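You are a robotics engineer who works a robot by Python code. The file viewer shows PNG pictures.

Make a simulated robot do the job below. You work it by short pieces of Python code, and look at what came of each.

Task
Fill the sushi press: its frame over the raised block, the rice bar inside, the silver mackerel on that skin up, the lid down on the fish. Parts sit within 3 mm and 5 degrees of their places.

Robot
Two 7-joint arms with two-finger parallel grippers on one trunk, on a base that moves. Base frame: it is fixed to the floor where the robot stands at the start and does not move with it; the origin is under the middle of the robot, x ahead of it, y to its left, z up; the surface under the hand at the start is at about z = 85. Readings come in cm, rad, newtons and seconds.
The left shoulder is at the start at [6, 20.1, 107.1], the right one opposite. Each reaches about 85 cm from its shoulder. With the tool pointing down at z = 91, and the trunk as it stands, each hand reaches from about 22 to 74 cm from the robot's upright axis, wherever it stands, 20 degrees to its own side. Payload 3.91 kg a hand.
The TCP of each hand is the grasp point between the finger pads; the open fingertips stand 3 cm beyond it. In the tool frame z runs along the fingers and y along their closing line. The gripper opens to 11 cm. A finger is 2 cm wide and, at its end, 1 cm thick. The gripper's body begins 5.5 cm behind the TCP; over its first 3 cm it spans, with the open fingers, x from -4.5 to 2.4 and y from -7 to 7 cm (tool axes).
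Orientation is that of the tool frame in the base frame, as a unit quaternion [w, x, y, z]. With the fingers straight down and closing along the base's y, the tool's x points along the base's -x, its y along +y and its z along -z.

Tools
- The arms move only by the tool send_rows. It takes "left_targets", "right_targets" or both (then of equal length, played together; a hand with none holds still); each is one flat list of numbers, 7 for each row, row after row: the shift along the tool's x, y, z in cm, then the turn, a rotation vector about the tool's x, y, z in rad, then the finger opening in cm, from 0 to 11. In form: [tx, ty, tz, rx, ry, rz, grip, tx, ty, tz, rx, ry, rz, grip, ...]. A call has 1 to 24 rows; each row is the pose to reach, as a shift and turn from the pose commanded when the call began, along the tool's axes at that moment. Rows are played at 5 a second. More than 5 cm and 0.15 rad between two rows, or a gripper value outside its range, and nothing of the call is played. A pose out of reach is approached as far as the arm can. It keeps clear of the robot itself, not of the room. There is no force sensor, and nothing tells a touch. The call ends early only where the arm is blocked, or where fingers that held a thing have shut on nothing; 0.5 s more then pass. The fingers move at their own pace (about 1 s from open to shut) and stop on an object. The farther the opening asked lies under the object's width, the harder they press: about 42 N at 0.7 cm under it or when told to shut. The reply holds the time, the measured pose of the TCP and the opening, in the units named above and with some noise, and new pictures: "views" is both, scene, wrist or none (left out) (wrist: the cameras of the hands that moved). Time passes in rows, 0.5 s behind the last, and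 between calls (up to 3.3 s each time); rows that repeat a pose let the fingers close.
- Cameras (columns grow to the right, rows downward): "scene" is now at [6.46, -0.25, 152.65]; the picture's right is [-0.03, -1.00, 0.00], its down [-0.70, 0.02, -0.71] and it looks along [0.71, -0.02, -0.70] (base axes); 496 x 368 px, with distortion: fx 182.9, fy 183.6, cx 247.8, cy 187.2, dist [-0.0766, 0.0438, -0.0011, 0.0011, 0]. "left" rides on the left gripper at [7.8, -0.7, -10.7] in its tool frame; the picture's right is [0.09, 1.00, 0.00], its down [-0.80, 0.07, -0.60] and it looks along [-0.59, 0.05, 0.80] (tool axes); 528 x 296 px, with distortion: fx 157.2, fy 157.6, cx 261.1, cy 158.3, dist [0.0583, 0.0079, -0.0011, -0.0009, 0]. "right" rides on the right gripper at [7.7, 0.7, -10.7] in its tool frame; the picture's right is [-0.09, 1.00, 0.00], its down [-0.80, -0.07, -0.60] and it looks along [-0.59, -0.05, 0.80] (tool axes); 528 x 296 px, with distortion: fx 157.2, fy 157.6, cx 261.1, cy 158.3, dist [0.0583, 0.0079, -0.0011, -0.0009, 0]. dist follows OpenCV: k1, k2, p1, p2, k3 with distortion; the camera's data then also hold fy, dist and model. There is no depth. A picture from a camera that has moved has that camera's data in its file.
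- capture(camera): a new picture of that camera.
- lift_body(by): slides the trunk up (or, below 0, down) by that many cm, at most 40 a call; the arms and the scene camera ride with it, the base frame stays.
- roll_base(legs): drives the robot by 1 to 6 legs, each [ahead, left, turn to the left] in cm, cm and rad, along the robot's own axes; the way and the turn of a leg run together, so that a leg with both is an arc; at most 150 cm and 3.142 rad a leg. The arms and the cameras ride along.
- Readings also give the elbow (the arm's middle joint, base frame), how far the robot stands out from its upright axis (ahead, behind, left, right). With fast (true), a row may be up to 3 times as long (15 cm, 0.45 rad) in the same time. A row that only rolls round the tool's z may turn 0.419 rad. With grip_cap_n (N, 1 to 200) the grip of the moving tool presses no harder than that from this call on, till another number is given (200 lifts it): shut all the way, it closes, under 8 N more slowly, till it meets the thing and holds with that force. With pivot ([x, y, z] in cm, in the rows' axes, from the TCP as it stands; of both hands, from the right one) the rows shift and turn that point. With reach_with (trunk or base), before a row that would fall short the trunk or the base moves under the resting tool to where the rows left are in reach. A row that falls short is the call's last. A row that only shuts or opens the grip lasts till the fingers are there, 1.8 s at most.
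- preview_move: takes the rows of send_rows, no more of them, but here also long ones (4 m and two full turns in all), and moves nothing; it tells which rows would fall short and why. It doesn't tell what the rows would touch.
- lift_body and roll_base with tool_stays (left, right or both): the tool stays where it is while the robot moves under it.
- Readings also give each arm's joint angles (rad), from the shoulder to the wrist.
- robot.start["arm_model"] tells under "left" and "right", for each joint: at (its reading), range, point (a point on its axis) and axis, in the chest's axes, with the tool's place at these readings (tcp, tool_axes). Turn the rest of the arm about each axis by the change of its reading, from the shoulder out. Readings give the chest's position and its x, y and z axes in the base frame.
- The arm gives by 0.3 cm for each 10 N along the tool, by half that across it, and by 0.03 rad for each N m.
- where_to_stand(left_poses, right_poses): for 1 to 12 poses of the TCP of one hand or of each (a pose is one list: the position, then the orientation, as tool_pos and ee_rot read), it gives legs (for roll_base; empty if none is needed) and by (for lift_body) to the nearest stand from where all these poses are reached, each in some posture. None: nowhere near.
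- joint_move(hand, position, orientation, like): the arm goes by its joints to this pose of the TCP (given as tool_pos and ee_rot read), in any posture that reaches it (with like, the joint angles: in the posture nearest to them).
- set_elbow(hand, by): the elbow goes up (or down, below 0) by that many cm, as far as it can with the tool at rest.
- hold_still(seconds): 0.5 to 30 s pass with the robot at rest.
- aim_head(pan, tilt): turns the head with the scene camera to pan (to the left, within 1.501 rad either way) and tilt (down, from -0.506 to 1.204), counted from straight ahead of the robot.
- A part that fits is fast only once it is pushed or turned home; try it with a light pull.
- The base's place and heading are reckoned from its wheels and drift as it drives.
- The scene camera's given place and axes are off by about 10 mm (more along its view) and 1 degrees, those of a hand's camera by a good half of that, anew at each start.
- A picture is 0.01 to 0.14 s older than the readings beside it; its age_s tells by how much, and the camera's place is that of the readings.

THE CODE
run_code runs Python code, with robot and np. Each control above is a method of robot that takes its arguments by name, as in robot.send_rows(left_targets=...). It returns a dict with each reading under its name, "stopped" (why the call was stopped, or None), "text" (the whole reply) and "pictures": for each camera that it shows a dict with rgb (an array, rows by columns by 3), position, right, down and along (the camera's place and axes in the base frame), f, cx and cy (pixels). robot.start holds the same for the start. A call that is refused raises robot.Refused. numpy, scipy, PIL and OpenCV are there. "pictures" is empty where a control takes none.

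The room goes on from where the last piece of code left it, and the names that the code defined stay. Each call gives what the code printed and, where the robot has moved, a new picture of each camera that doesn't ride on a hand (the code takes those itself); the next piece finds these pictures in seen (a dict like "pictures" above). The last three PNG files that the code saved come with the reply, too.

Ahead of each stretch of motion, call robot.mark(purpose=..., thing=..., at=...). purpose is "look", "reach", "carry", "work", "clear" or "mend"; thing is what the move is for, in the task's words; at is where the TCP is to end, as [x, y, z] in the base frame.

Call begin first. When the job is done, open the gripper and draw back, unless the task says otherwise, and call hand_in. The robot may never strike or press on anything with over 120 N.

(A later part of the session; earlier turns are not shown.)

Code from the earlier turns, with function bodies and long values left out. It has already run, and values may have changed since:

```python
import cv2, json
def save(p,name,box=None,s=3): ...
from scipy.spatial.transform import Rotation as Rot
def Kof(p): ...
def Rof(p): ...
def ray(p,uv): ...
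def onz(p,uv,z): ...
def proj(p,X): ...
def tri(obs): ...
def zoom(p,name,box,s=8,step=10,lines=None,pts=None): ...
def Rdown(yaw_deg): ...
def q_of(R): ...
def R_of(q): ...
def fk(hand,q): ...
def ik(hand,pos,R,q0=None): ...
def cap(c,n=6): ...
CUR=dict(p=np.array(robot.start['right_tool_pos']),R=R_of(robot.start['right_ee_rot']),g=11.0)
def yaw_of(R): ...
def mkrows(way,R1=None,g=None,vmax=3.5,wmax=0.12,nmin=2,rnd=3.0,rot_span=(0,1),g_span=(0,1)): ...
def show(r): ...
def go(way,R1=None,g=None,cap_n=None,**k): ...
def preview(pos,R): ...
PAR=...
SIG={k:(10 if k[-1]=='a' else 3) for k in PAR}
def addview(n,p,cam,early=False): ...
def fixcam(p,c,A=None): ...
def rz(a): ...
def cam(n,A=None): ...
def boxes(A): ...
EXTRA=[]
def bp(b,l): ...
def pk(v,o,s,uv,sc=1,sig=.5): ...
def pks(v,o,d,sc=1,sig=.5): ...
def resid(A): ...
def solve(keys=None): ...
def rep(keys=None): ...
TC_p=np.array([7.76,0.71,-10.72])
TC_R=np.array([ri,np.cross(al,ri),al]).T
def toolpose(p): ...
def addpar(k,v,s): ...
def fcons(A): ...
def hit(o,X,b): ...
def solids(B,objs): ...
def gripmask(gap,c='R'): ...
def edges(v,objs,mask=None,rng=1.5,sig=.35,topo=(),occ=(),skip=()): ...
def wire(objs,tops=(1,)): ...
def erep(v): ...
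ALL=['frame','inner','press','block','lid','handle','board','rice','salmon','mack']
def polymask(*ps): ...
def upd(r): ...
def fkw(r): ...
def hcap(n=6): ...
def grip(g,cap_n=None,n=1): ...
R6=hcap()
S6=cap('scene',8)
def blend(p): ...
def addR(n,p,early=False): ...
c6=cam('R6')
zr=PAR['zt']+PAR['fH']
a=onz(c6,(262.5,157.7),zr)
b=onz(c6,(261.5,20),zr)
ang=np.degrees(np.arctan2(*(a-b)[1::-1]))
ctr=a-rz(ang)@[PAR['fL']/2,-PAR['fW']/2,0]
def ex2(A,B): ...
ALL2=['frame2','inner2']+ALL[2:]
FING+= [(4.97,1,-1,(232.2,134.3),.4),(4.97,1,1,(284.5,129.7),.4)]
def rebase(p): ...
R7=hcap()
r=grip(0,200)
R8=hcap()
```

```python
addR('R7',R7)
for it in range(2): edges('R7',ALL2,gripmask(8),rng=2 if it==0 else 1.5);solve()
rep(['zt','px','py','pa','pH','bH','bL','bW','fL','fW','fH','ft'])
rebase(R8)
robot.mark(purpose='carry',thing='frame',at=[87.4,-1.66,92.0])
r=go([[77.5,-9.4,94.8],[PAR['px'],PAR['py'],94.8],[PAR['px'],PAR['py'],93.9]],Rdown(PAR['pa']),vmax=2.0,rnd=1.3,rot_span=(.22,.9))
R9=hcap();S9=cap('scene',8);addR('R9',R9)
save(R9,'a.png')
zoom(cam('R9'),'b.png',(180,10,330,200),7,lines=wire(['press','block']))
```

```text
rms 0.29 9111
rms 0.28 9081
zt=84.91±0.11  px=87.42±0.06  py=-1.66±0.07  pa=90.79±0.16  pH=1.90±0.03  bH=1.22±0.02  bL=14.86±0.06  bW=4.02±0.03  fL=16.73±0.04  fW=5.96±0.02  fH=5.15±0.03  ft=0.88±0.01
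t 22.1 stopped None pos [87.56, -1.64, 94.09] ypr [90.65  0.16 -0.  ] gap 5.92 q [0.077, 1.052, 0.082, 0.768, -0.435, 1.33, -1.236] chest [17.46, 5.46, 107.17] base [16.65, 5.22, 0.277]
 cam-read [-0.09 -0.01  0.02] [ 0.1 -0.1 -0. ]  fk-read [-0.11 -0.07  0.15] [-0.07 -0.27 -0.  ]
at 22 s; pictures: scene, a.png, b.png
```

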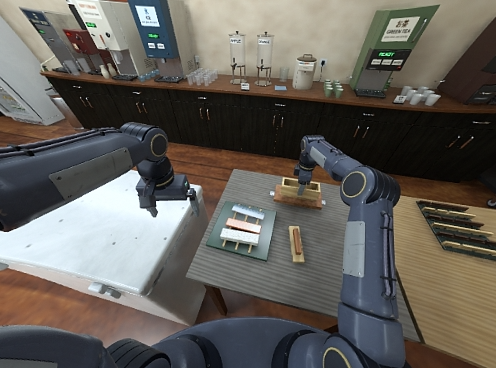

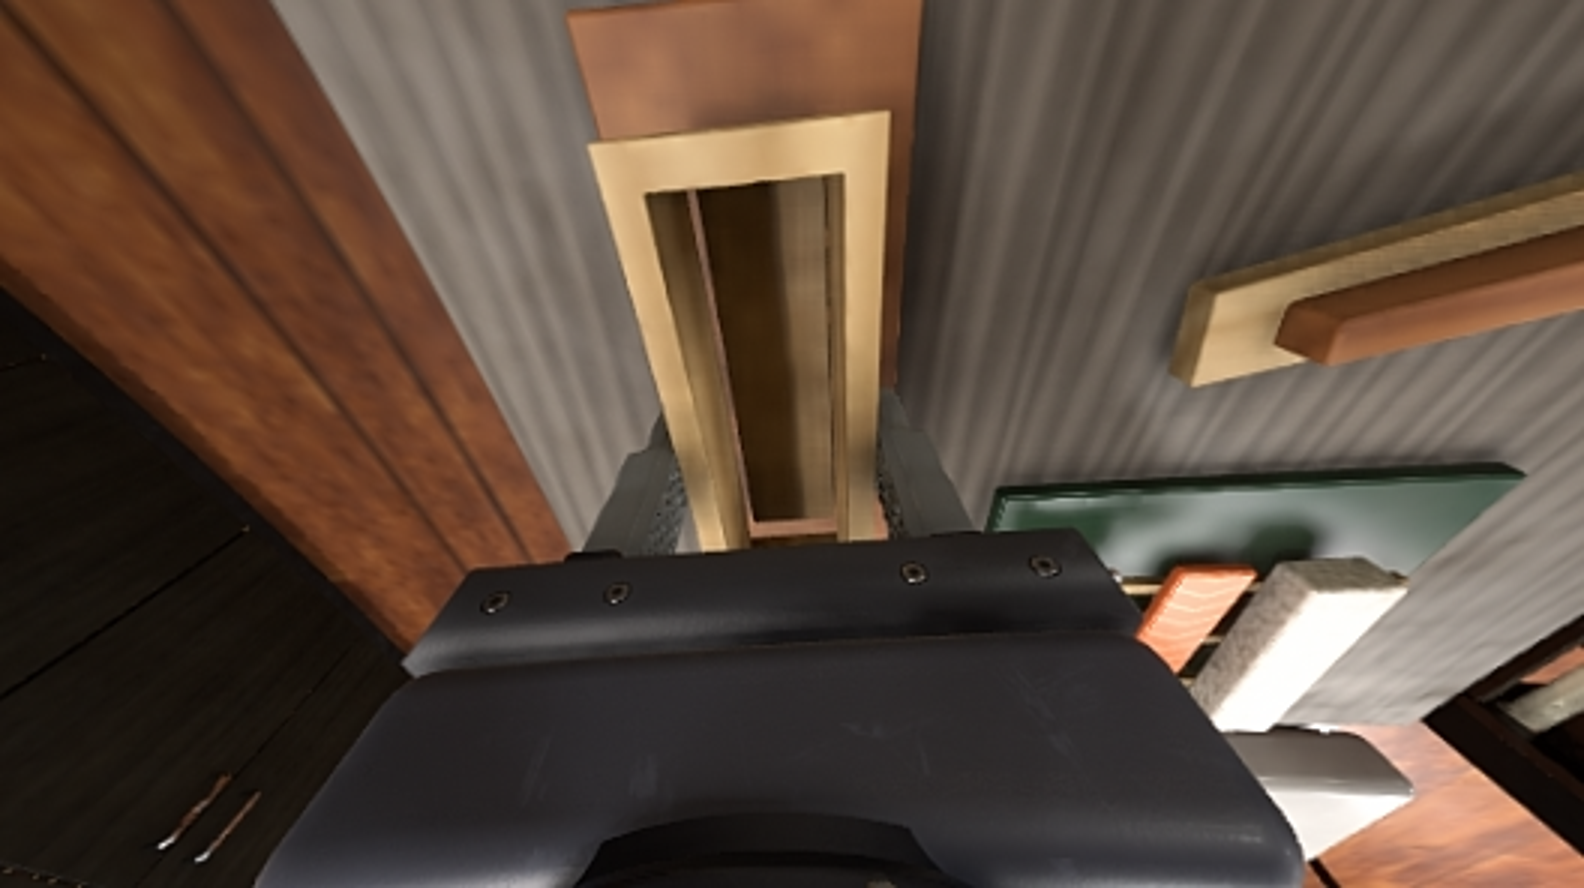

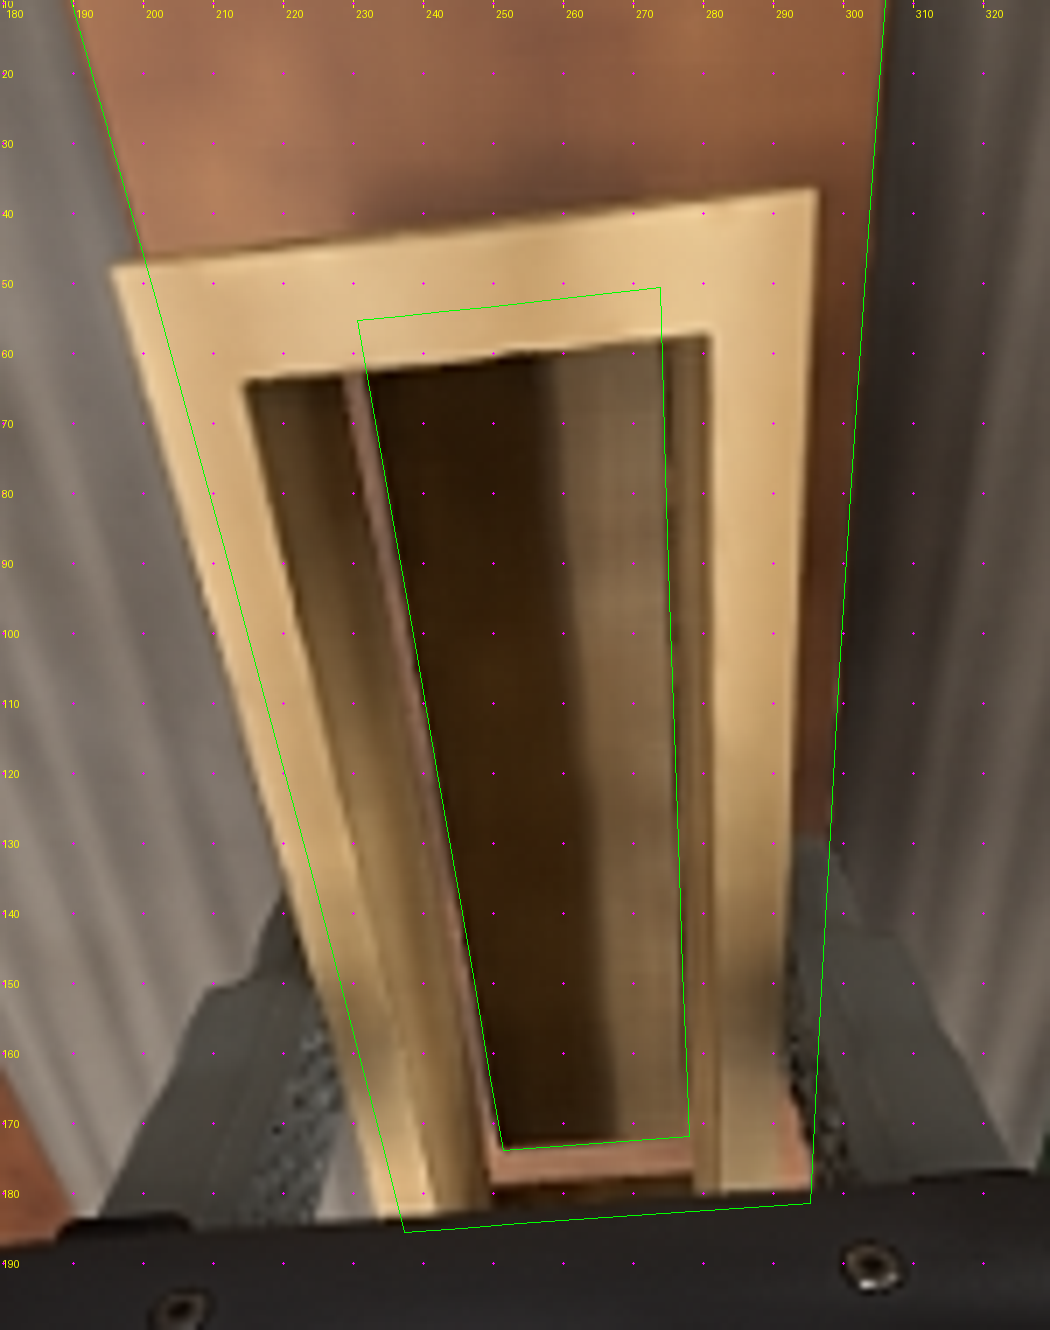

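```python
POSED={}
def exposed(A,B):
    for n,kind in POSED.items():
        c=np.array([A[n+'x'],A[n+'y'],A[n+'z']]);R=rz(A[n+'a'])@cv2.Rodrigues(np.radians([A[n+'r'],A[n+'p'],0.]))[0]
        if kind=='frame':
            for nm,t in(('frame'+n,0),('inner'+n,A['ft'])): B[nm]=(c,R,np.array([A['fL']/2-t,A['fW']/2-t,A['fH']]))
        elif kind=='lid':
            B['lid'+n]=(c,R,np.array([A['lL']/2,A['lW']/2,A['lH']]));B['handle'+n]=(c+R[:,2]*A['lH'],R,np.array([A['hL']/2,A['hW']/2,A['hH']]))
        else:
            k=kind[0];B[kind+n]=(c,R,np.array([A[k+'L']/2,A[k+'W']/2,A[k+'H']]))
EXTRA[:]=[ex2,exposed]
def posed(n,kind,x,y,z,a,sz=.3,st=.4,sxy=.5):
    POSED[n]=kind
    for k,v,s in zip('xyzarp',(x,y,z,a,0.,0.),(sxy,sxy,sz,2,st,st)): addpar(n+k,v,s)
def prep(n): rep([n+k for k in'xyzarp'])
posed('A','frame',87.5,-1.64,88.95,90.75,sz=.15,st=.25)
pks('R9','frameA',{'--':(195.3,47.6),'-+':(296.4,36.3)},1,1);pks('R9','innerA',{'--':(214.2,64),'-+':(281,57),'+-b':(249.6,178.6)},1,1)
solve()
OB=['frameA','innerA']+ALL[2:]
for it in range(2): edges('R9',OB,gripmask(5.92));solve()
erep('R9');prep('A');rep(['zt','px','py','pa','pH','bH','bL','bW','fL','fW','fH','ft']);rep([f'R9_{i}' for i in range(6)])
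c=cam('R9');c['rgb']=255*(np.clip(c['rgb'],0,255)/255)**.6
zoom(c,'a.png',(225,130,300,190),16,lines=wire(['block'])+wire(['innerA'],(0,)));zoom(c,'b.png',(180,0,320,100),10,lines=wire(['block','press','frameA','innerA'])+wire(['innerA'],(0,)))
```

```text
rms 0.28 9091
rms 0.29 10760
rms 0.29 10752
R9 frameA v-1 n50 0.11; frameA v+1 n48 0.00; frameA u-1 n19 -0.10; innerA v-1 n66 -0.12; innerA v+1 n91 -0.01; innerA u-1 n49 0.13; innerA v-0 n29 0.01; press v-1 n17 0.15; press v+1 n74 0.06; press u-1 n18 -0.08; block v-1 n62 -0.24; block u+1 n21 0.12; lid v-1 n89 -0.14; lid v+1 n36 -0.16; lid u+1 n28 0.10; lid v-0 n94 0.12; lid u+0 n23 0.21; handle v-1 n75 -0.26; handle v+1 n87 0.19; handle u+1 n12 -0.24; handle v-0 n105 -0.14; handle u+0 n10 0.57; board v+1 n36 0.25; board u-1 n129 -0.54; board v-0 n3 -0.45; board u-0 n146 0.22; rice v-1 n39 -0.33; rice v+1 n62 0.04; rice u-1 n26 -0.18; rice u+1 n5 -0.16; rice v-0 n34 0.42; rice u-0 n24 0.22; salmon v-1 n3 -0.19; salmon v+1 n23 0.10; salmon u-1 n20 -0.04; salmon u-0 n8 0.19
Ax=87.50±0.05  Ay=-1.62±0.06  Az=88.92±0.09  Aa=90.77±0.14  Ar=0.01±0.19  Ap=-0.01±0.22
zt=84.92±0.08  px=87.46±0.05  py=-1.66±0.06  pa=90.68±0.14  pH=1.89±0.03  bH=1.21±0.02  bL=14.84±0.04  bW=4.05±0.02  fL=16.72±0.04  fW=5.95±0.02  fH=5.16±0.03  ft=0.87±0.00
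R9_0=-0.0273±0.0408  R9_1=-0.0025±0.0391  R9_2=-0.0041±0.0328  R9_3=-0.0013±0.0009  R9_4=-0.0023±0.0009  R9_5=-0.0003±0.0007
at 22 s; pictures: a.png, b.png
```

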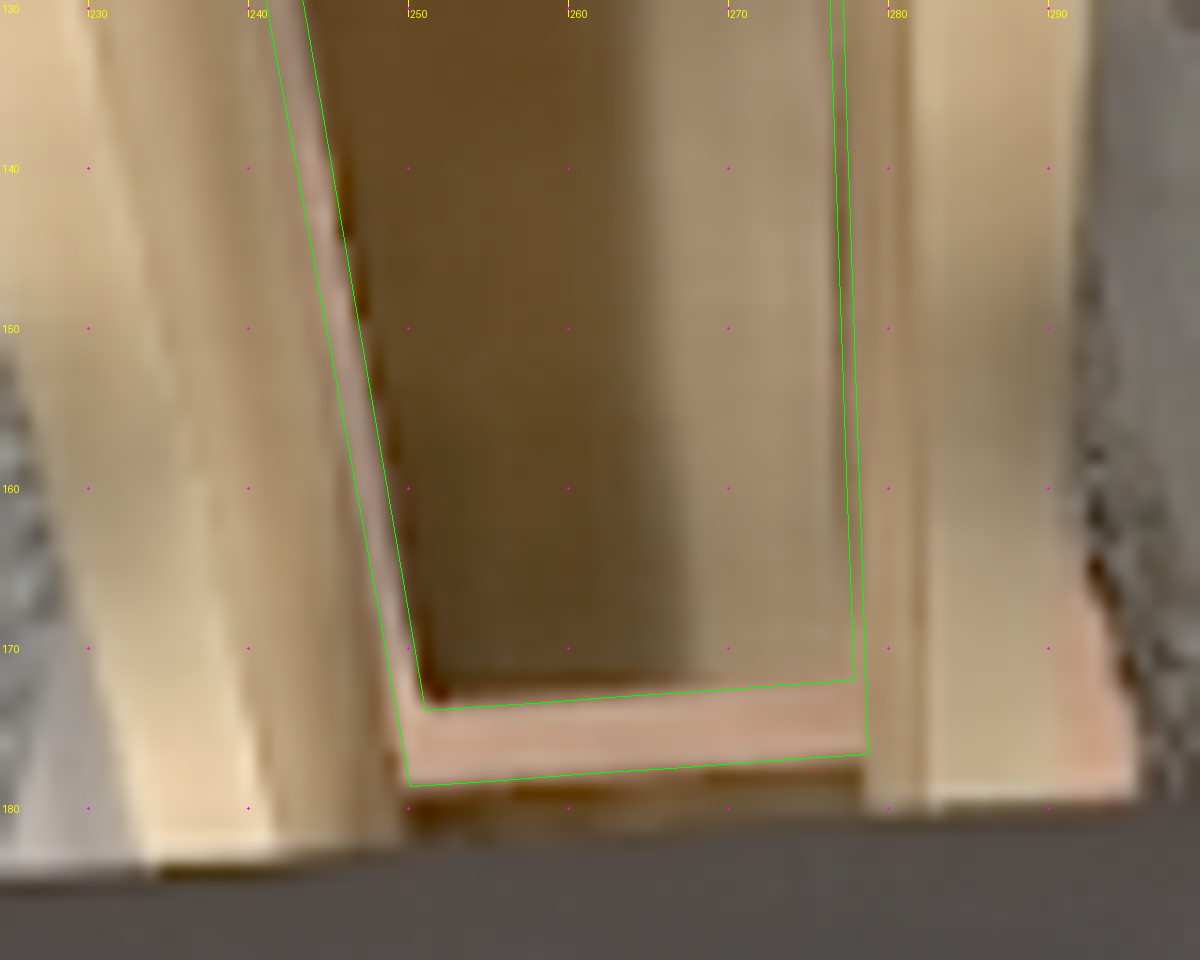

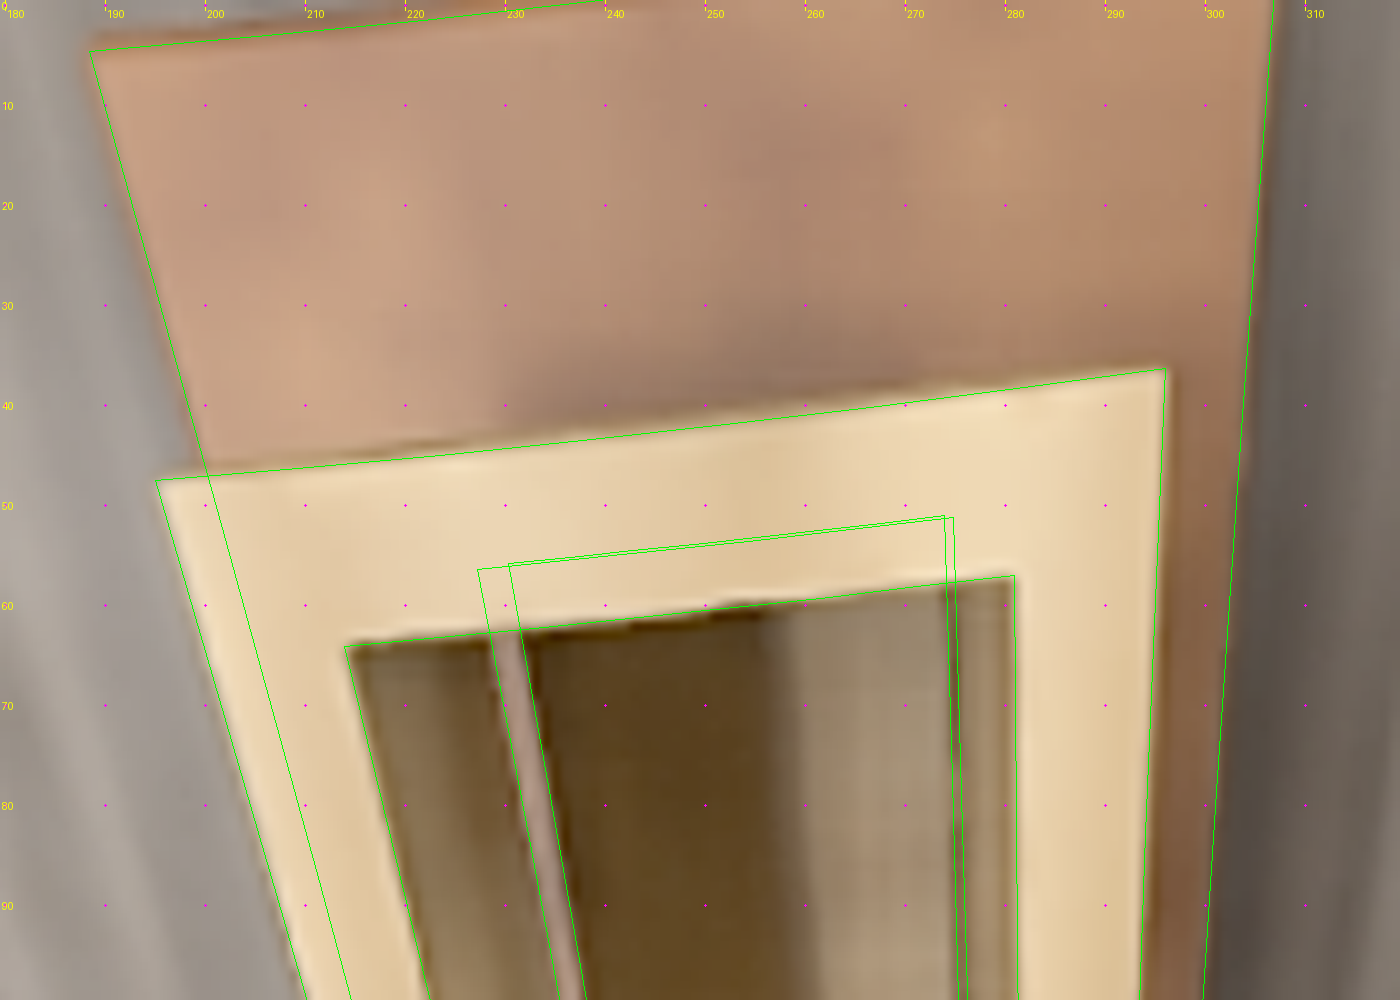

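```python
def rel(d,dyaw=0,dR=None,**k):
    R=Rot.from_euler('z',dyaw,degrees=True)*CUR['R']
    if dR is not None: R=dR*R
    d=np.atleast_2d(np.array(d,float))
    return go([CUR['p']+x for x in d],R,**k)
robot.mark(purpose='carry',thing='frame',at=[87.46,-1.66,92.0])
r=rel([[-.05,-.04,-.4],[-.05,-.04,-1.35]],-.08,vmax=.4,rnd=.2)
R10=hcap();addR('R10',R10)
posed('B','frame',87.45,-1.66,87.57,90.7,sz=.3,st=.5)
OB=['frameB','innerB']+ALL[2:]
for it in range(3): edges('R10',OB,gripmask(5.92),rng=2.5 if it==0 else 1.5);solve([k for k in PAR if k.startswith(('B','R10_'))])
erep('R10');prep('B')
save(R10,'a.png')
```

```text
t 23.4 stopped None pos [87.44, -1.74, 92.47] ypr [90.65  0.16 -0.  ] gap 5.92 q [0.086, 1.068, 0.08, 0.782, -0.436, 1.3, -1.232] chest [17.47, 5.47, 107.17] base [16.65, 5.22, 0.277]
 cam-read [-0.02  0.07  0.21] [-0.03 -0.1  -0.02]  fk-read [-0.    0.01  0.29] [-0.18 -0.18  0.05]
rms 0.3 12155
rms 0.29 12165
rms 0.29 12165
R10 frameB v+1 n48 -0.00; frameB u-1 n22 -0.12; innerB v-1 n65 0.00; innerB v+1 n95 -0.00; innerB u-1 n52 0.13; press v-1 n17 0.11; press v+1 n69 0.12; lid v-1 n76 -0.19; lid v+1 n37 -0.12; lid u+1 n30 0.06; lid v-0 n83 0.12; lid u+0 n27 -0.00; handle v-1 n55 -0.38; handle v+1 n67 0.13; handle u+1 n12 -0.25; handle v-0 n86 -0.00; handle u+0 n11 0.37; board v+1 n38 0.12; board u-1 n109 -0.38; board u-0 n146 0.12; rice v-1 n43 -0.37; rice v+1 n65 0.13; rice u-1 n29 -0.25; rice u+1 n7 -0.00; rice v-0 n37 0.37; rice u-0 n25 0.25; salmon v-1 n4 -0.12; salmon v+1 n26 0.13; salmon u-1 n22 -0.88; salmon v-0 n4 -0.13; salmon u-0 n6 0.25
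Bx=87.47±0.04  By=-1.63±0.04  Bz=87.53±0.05  Ba=90.87±0.12  Br=-0.03±0.49  Bp=-0.01±0.42
at 23 s; pictures: scene, a.png
```

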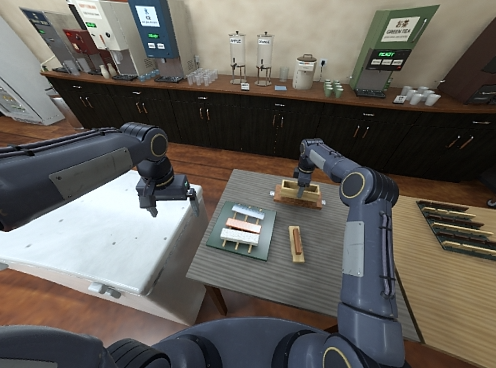

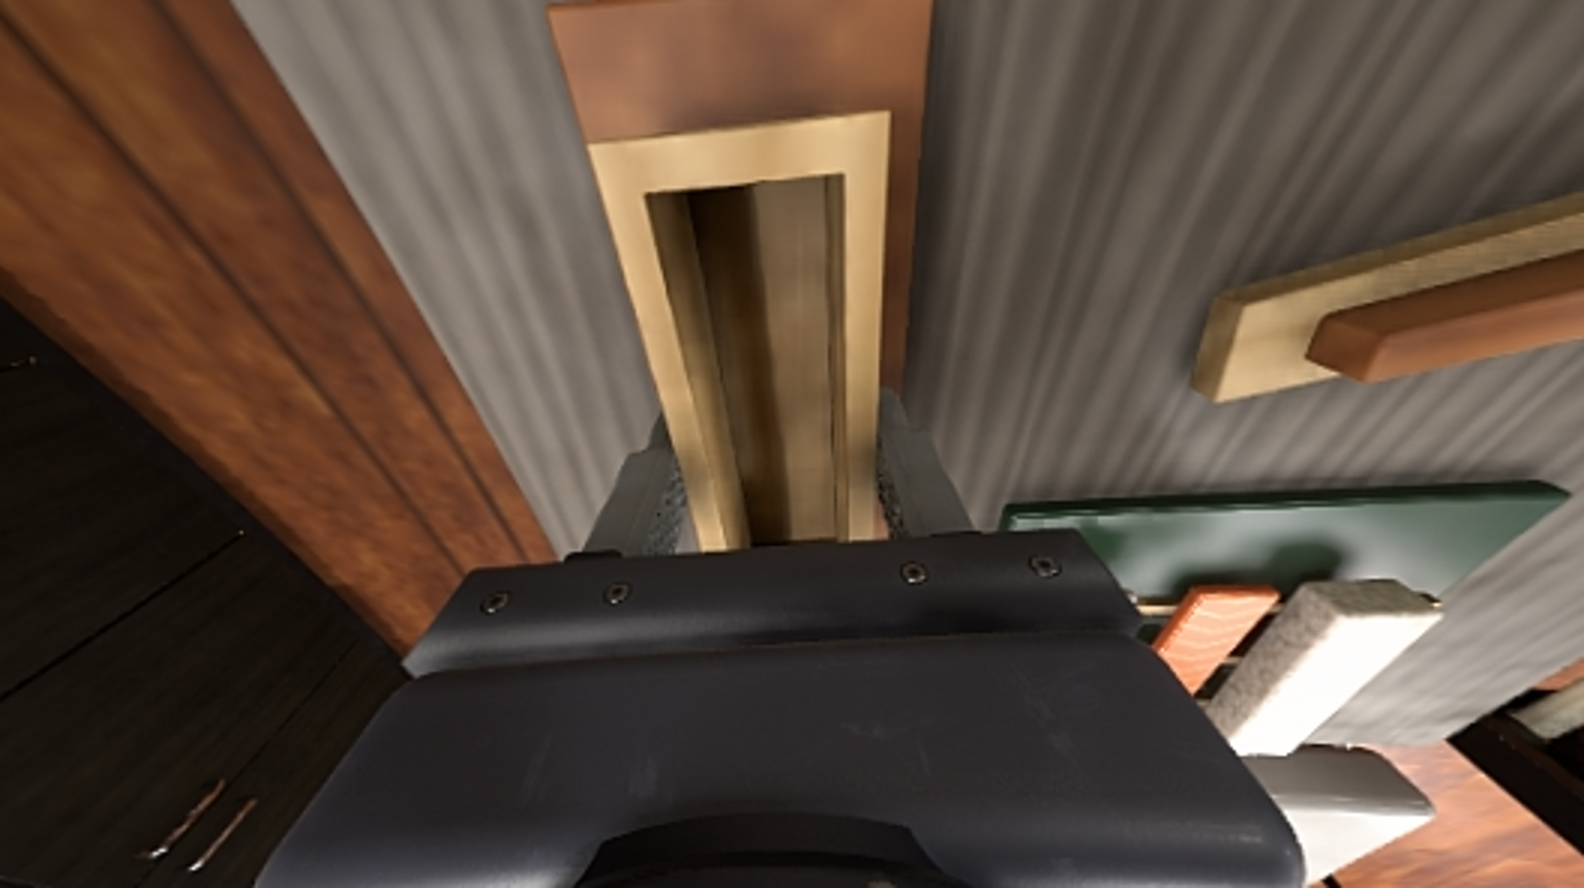

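```python
r=rel([0,-.01,-.8],vmax=.4)
R11=hcap()
robot.mark(purpose='clear',thing='frame',at=[87,-1.5,98])
r=grip(7.5)
R12=hcap();rebase(R12)
addR('R12',R12);posed('C','frame',87.46,-1.66,86.81,90.7,sz=.3,st=.5)
OB=['frameC','innerC']+ALL[2:]
for it in range(3): edges('R12',OB,gripmask(7.5),rng=2.5 if it==0 else 1.5);solve([k for k in PAR if k.startswith(('C','R12_'))])
prep('C');rep(['zt','pH','rx','ry','ra','gH','rodH','rH'])
if PAR['Cz']<PAR['zt']+PAR['pH']+.15:
    robot.mark(purpose='reach',thing='rice bar',at=[PAR['rx'],PAR['ry'],91.0])
    r=go([[87.45,-1.66,98],[PAR['rx'],PAR['ry'],98],[PAR['rx'],PAR['ry'],94.5]],Rdown(PAR['ra']),g=5.4,rnd=2.5,rot_span=(.2,.9),g_span=(.35,.9),vmax=4)
    R13=hcap();S13=cap('scene',8);L13=cap('left');addR('R13',R13)
    zoom(cam('R13'),'a.png',(60,0,400,200),5,lines=wire(OB));save(L13,'b.png');zoom(S13,'c.png',(200,165,375,270),9)
```

```text
t 24.2 stopped None pos [87.5, -1.62, 91.99] ypr [90.49  0.   -0.  ] gap 5.92 q [0.087, 1.077, 0.079, 0.784, -0.436, 1.29, -1.232] chest [17.42, 5.47, 107.19] base [16.65, 5.22, 0.277]
 cam-read [-0.03 -0.02  0.11] [0.12 0.02 0.  ]  fk-read [-0.12  0.04  0.23] [0.12 0.01 0.07]
t 25.2 stopped None pos [87.52, -1.78, 91.71] ypr [90.49  0.   -0.  ] gap 7.52 q [0.089, 1.079, 0.079, 0.785, -0.438, 1.285, -1.23] chest [17.45, 5.47, 107.17] base [16.66, 5.22, 0.277]
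 cam-read [0.06 0.06 0.05] [0.18 0.09 0.02]  fk-read [-0.06  0.12  0.29] [-0.   -0.08  0.03]
rms 0.31 13739
rms 0.29 13783
rms 0.29 13777
Cx=87.50±0.04  Cy=-1.64±0.04  Cz=86.94±0.05  Ca=90.72±0.11  Cr=-0.13±0.49  Cp=0.20±0.41
zt=84.92±0.08  pH=1.89±0.03  rx=59.41±0.07  ry=18.94±0.08  ra=92.74±0.20  gH=1.18±0.02  rodH=0.80±0.03  rH=1.96±0.02
t 28.5 stopped None pos [59.22, 18.79, 94.62] ypr [92.76 -0.16  0.17] gap 5.51 q [-0.471, 0.794, 0.11, 1.637, -0.464, 0.956, -0.473] chest [17.32, 5.34, 107.08] base [16.65, 5.22, 0.277]
 cam-read [-0.05  0.22 -0.02] [ 0.15 -0.02 -0.03]  fk-read [-0.12 -0.    0.07] [ 0.06  0.01 -0.04]
at 28 s; pictures: scene, a.png, b.png, c.png
```

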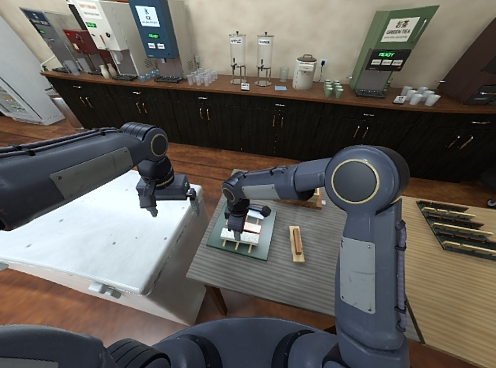

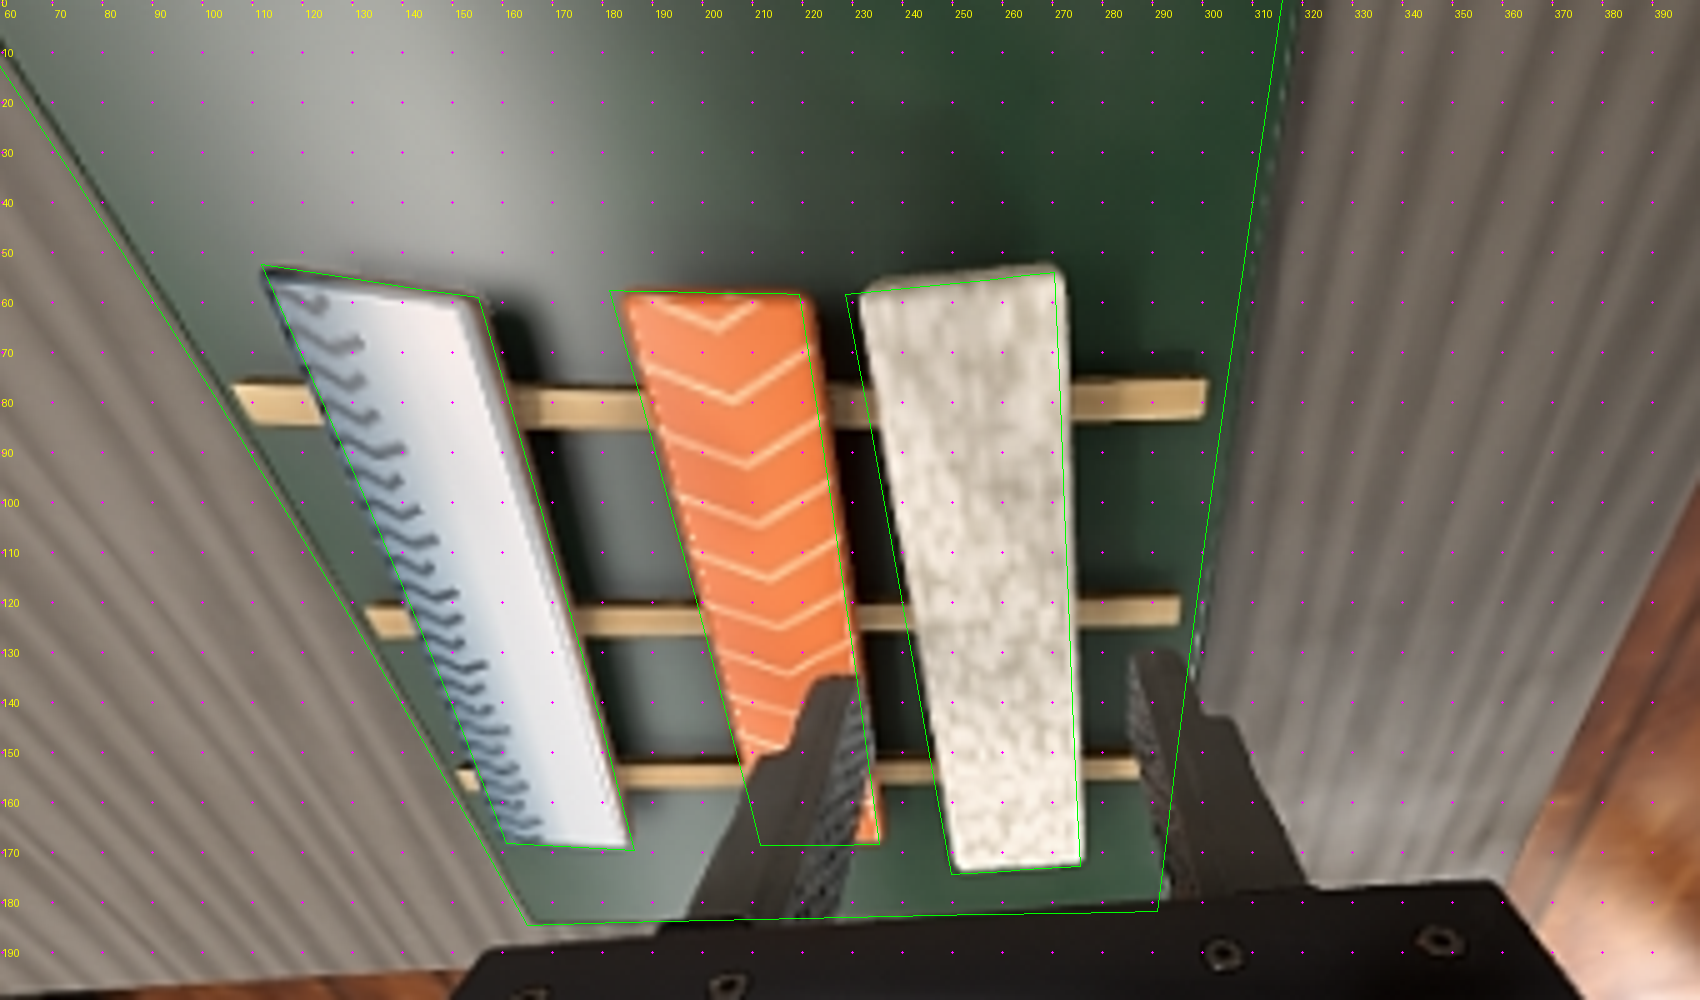

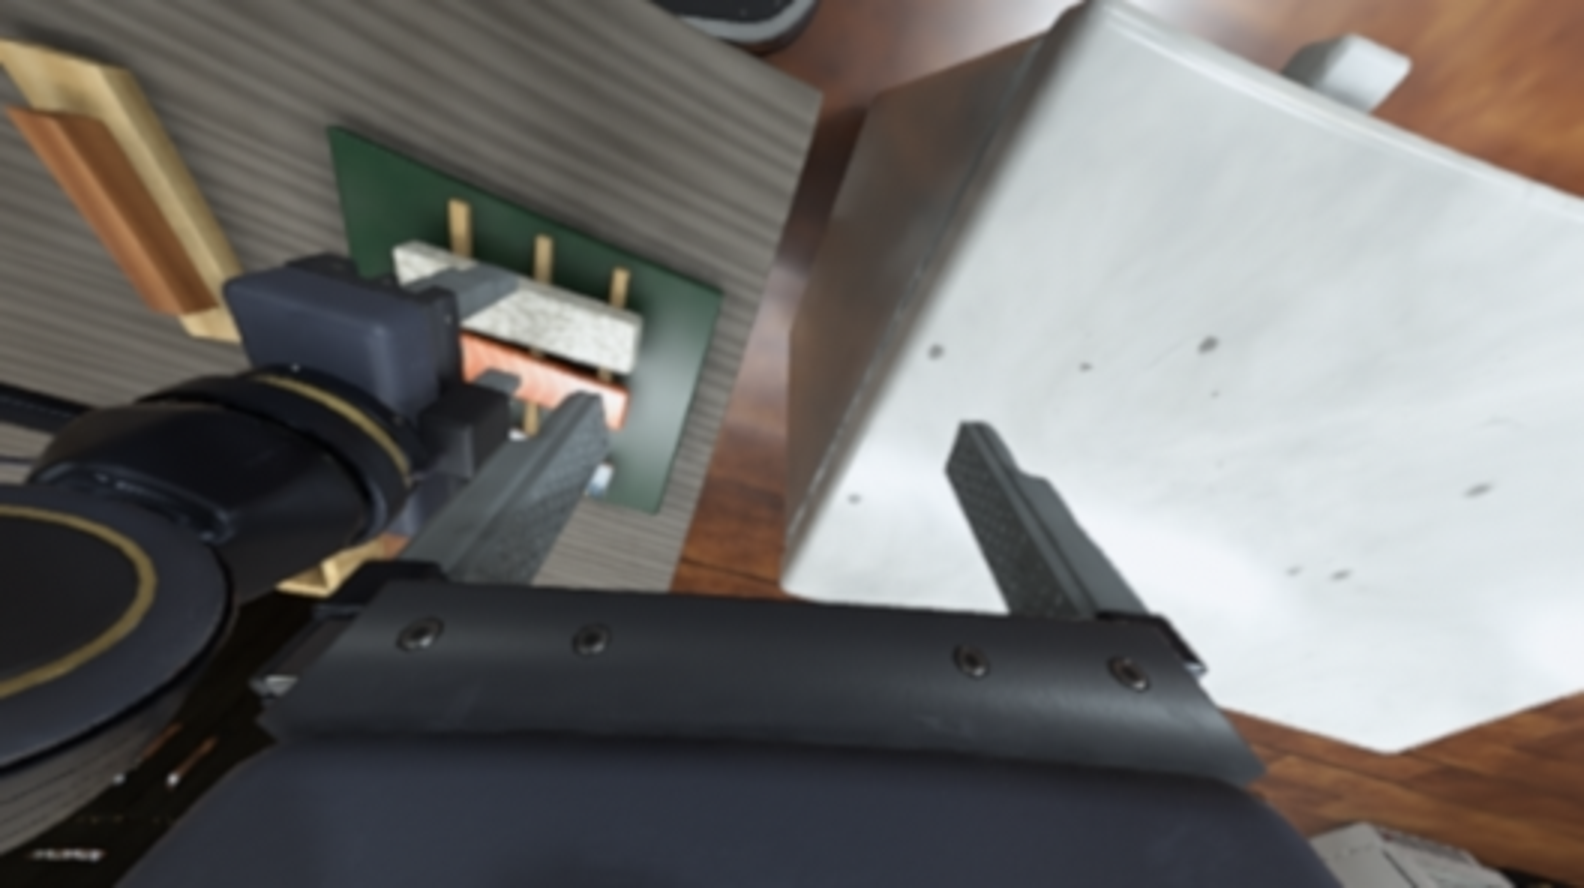

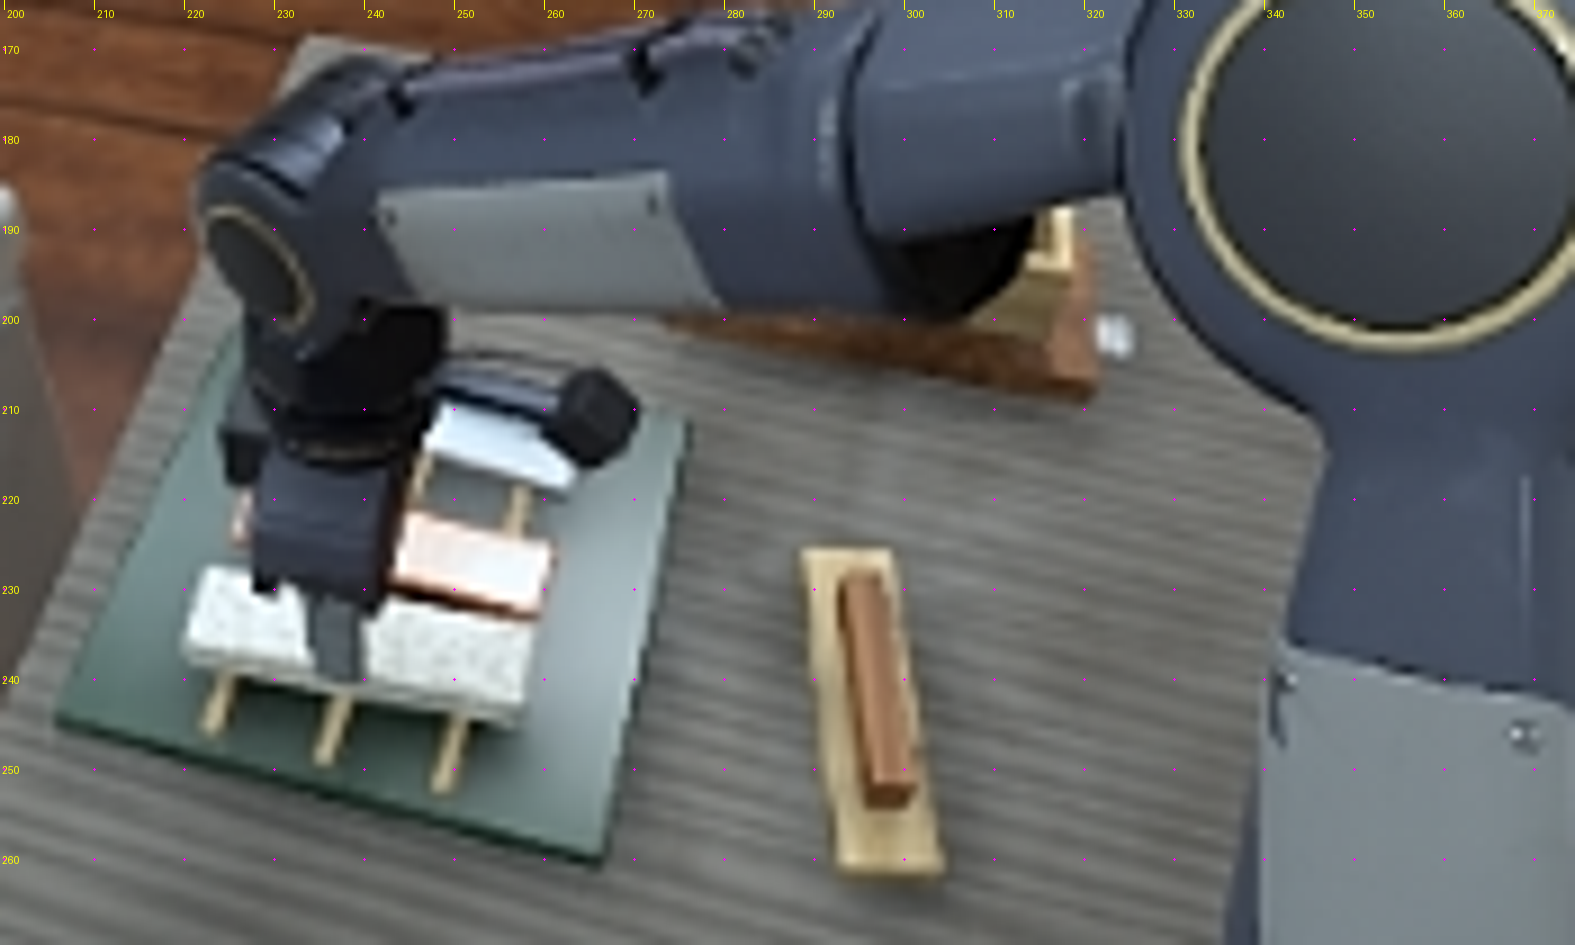

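```python
zoom(R13,'a.png',(95,40,225,130),12);zoom(R12,'b.png',(370,180,500,255),12)
c=cam('R13');zr=PAR['zt']+PAR['gH']+PAR['rodH']
for uv in[(105.8,76.2),(110,84.2),(301,75.3),(300.3,83),(132.5,121),(135.8,127),(295.7,118.8),(295.2,124.3),(150.5,153.3),(153,157.6)]: print(uv,onz(c,uv,zr).round(2))
```

```text
(105.8, 76.2) [75.06 13.42 86.9 ]
(110, 84.2) [75.14 14.17 86.9 ]
(301, 75.3) [54.42 13.76 86.9 ]
(300.3, 83) [54.4  14.52 86.9 ]
(132.5, 121) [75.14 18.31 86.9 ]
(135.8, 127) [75.17 19.12 86.9 ]
(295.7, 118.8) [54.51 18.67 86.9 ]
(295.2, 124.3) [54.5  19.43 86.9 ]
(150.5, 153.3) [75.28 23.24 86.9 ]
(153, 157.6) [75.28 24.02 86.9 ]
at 28 s; pictures: a.png, b.png
```

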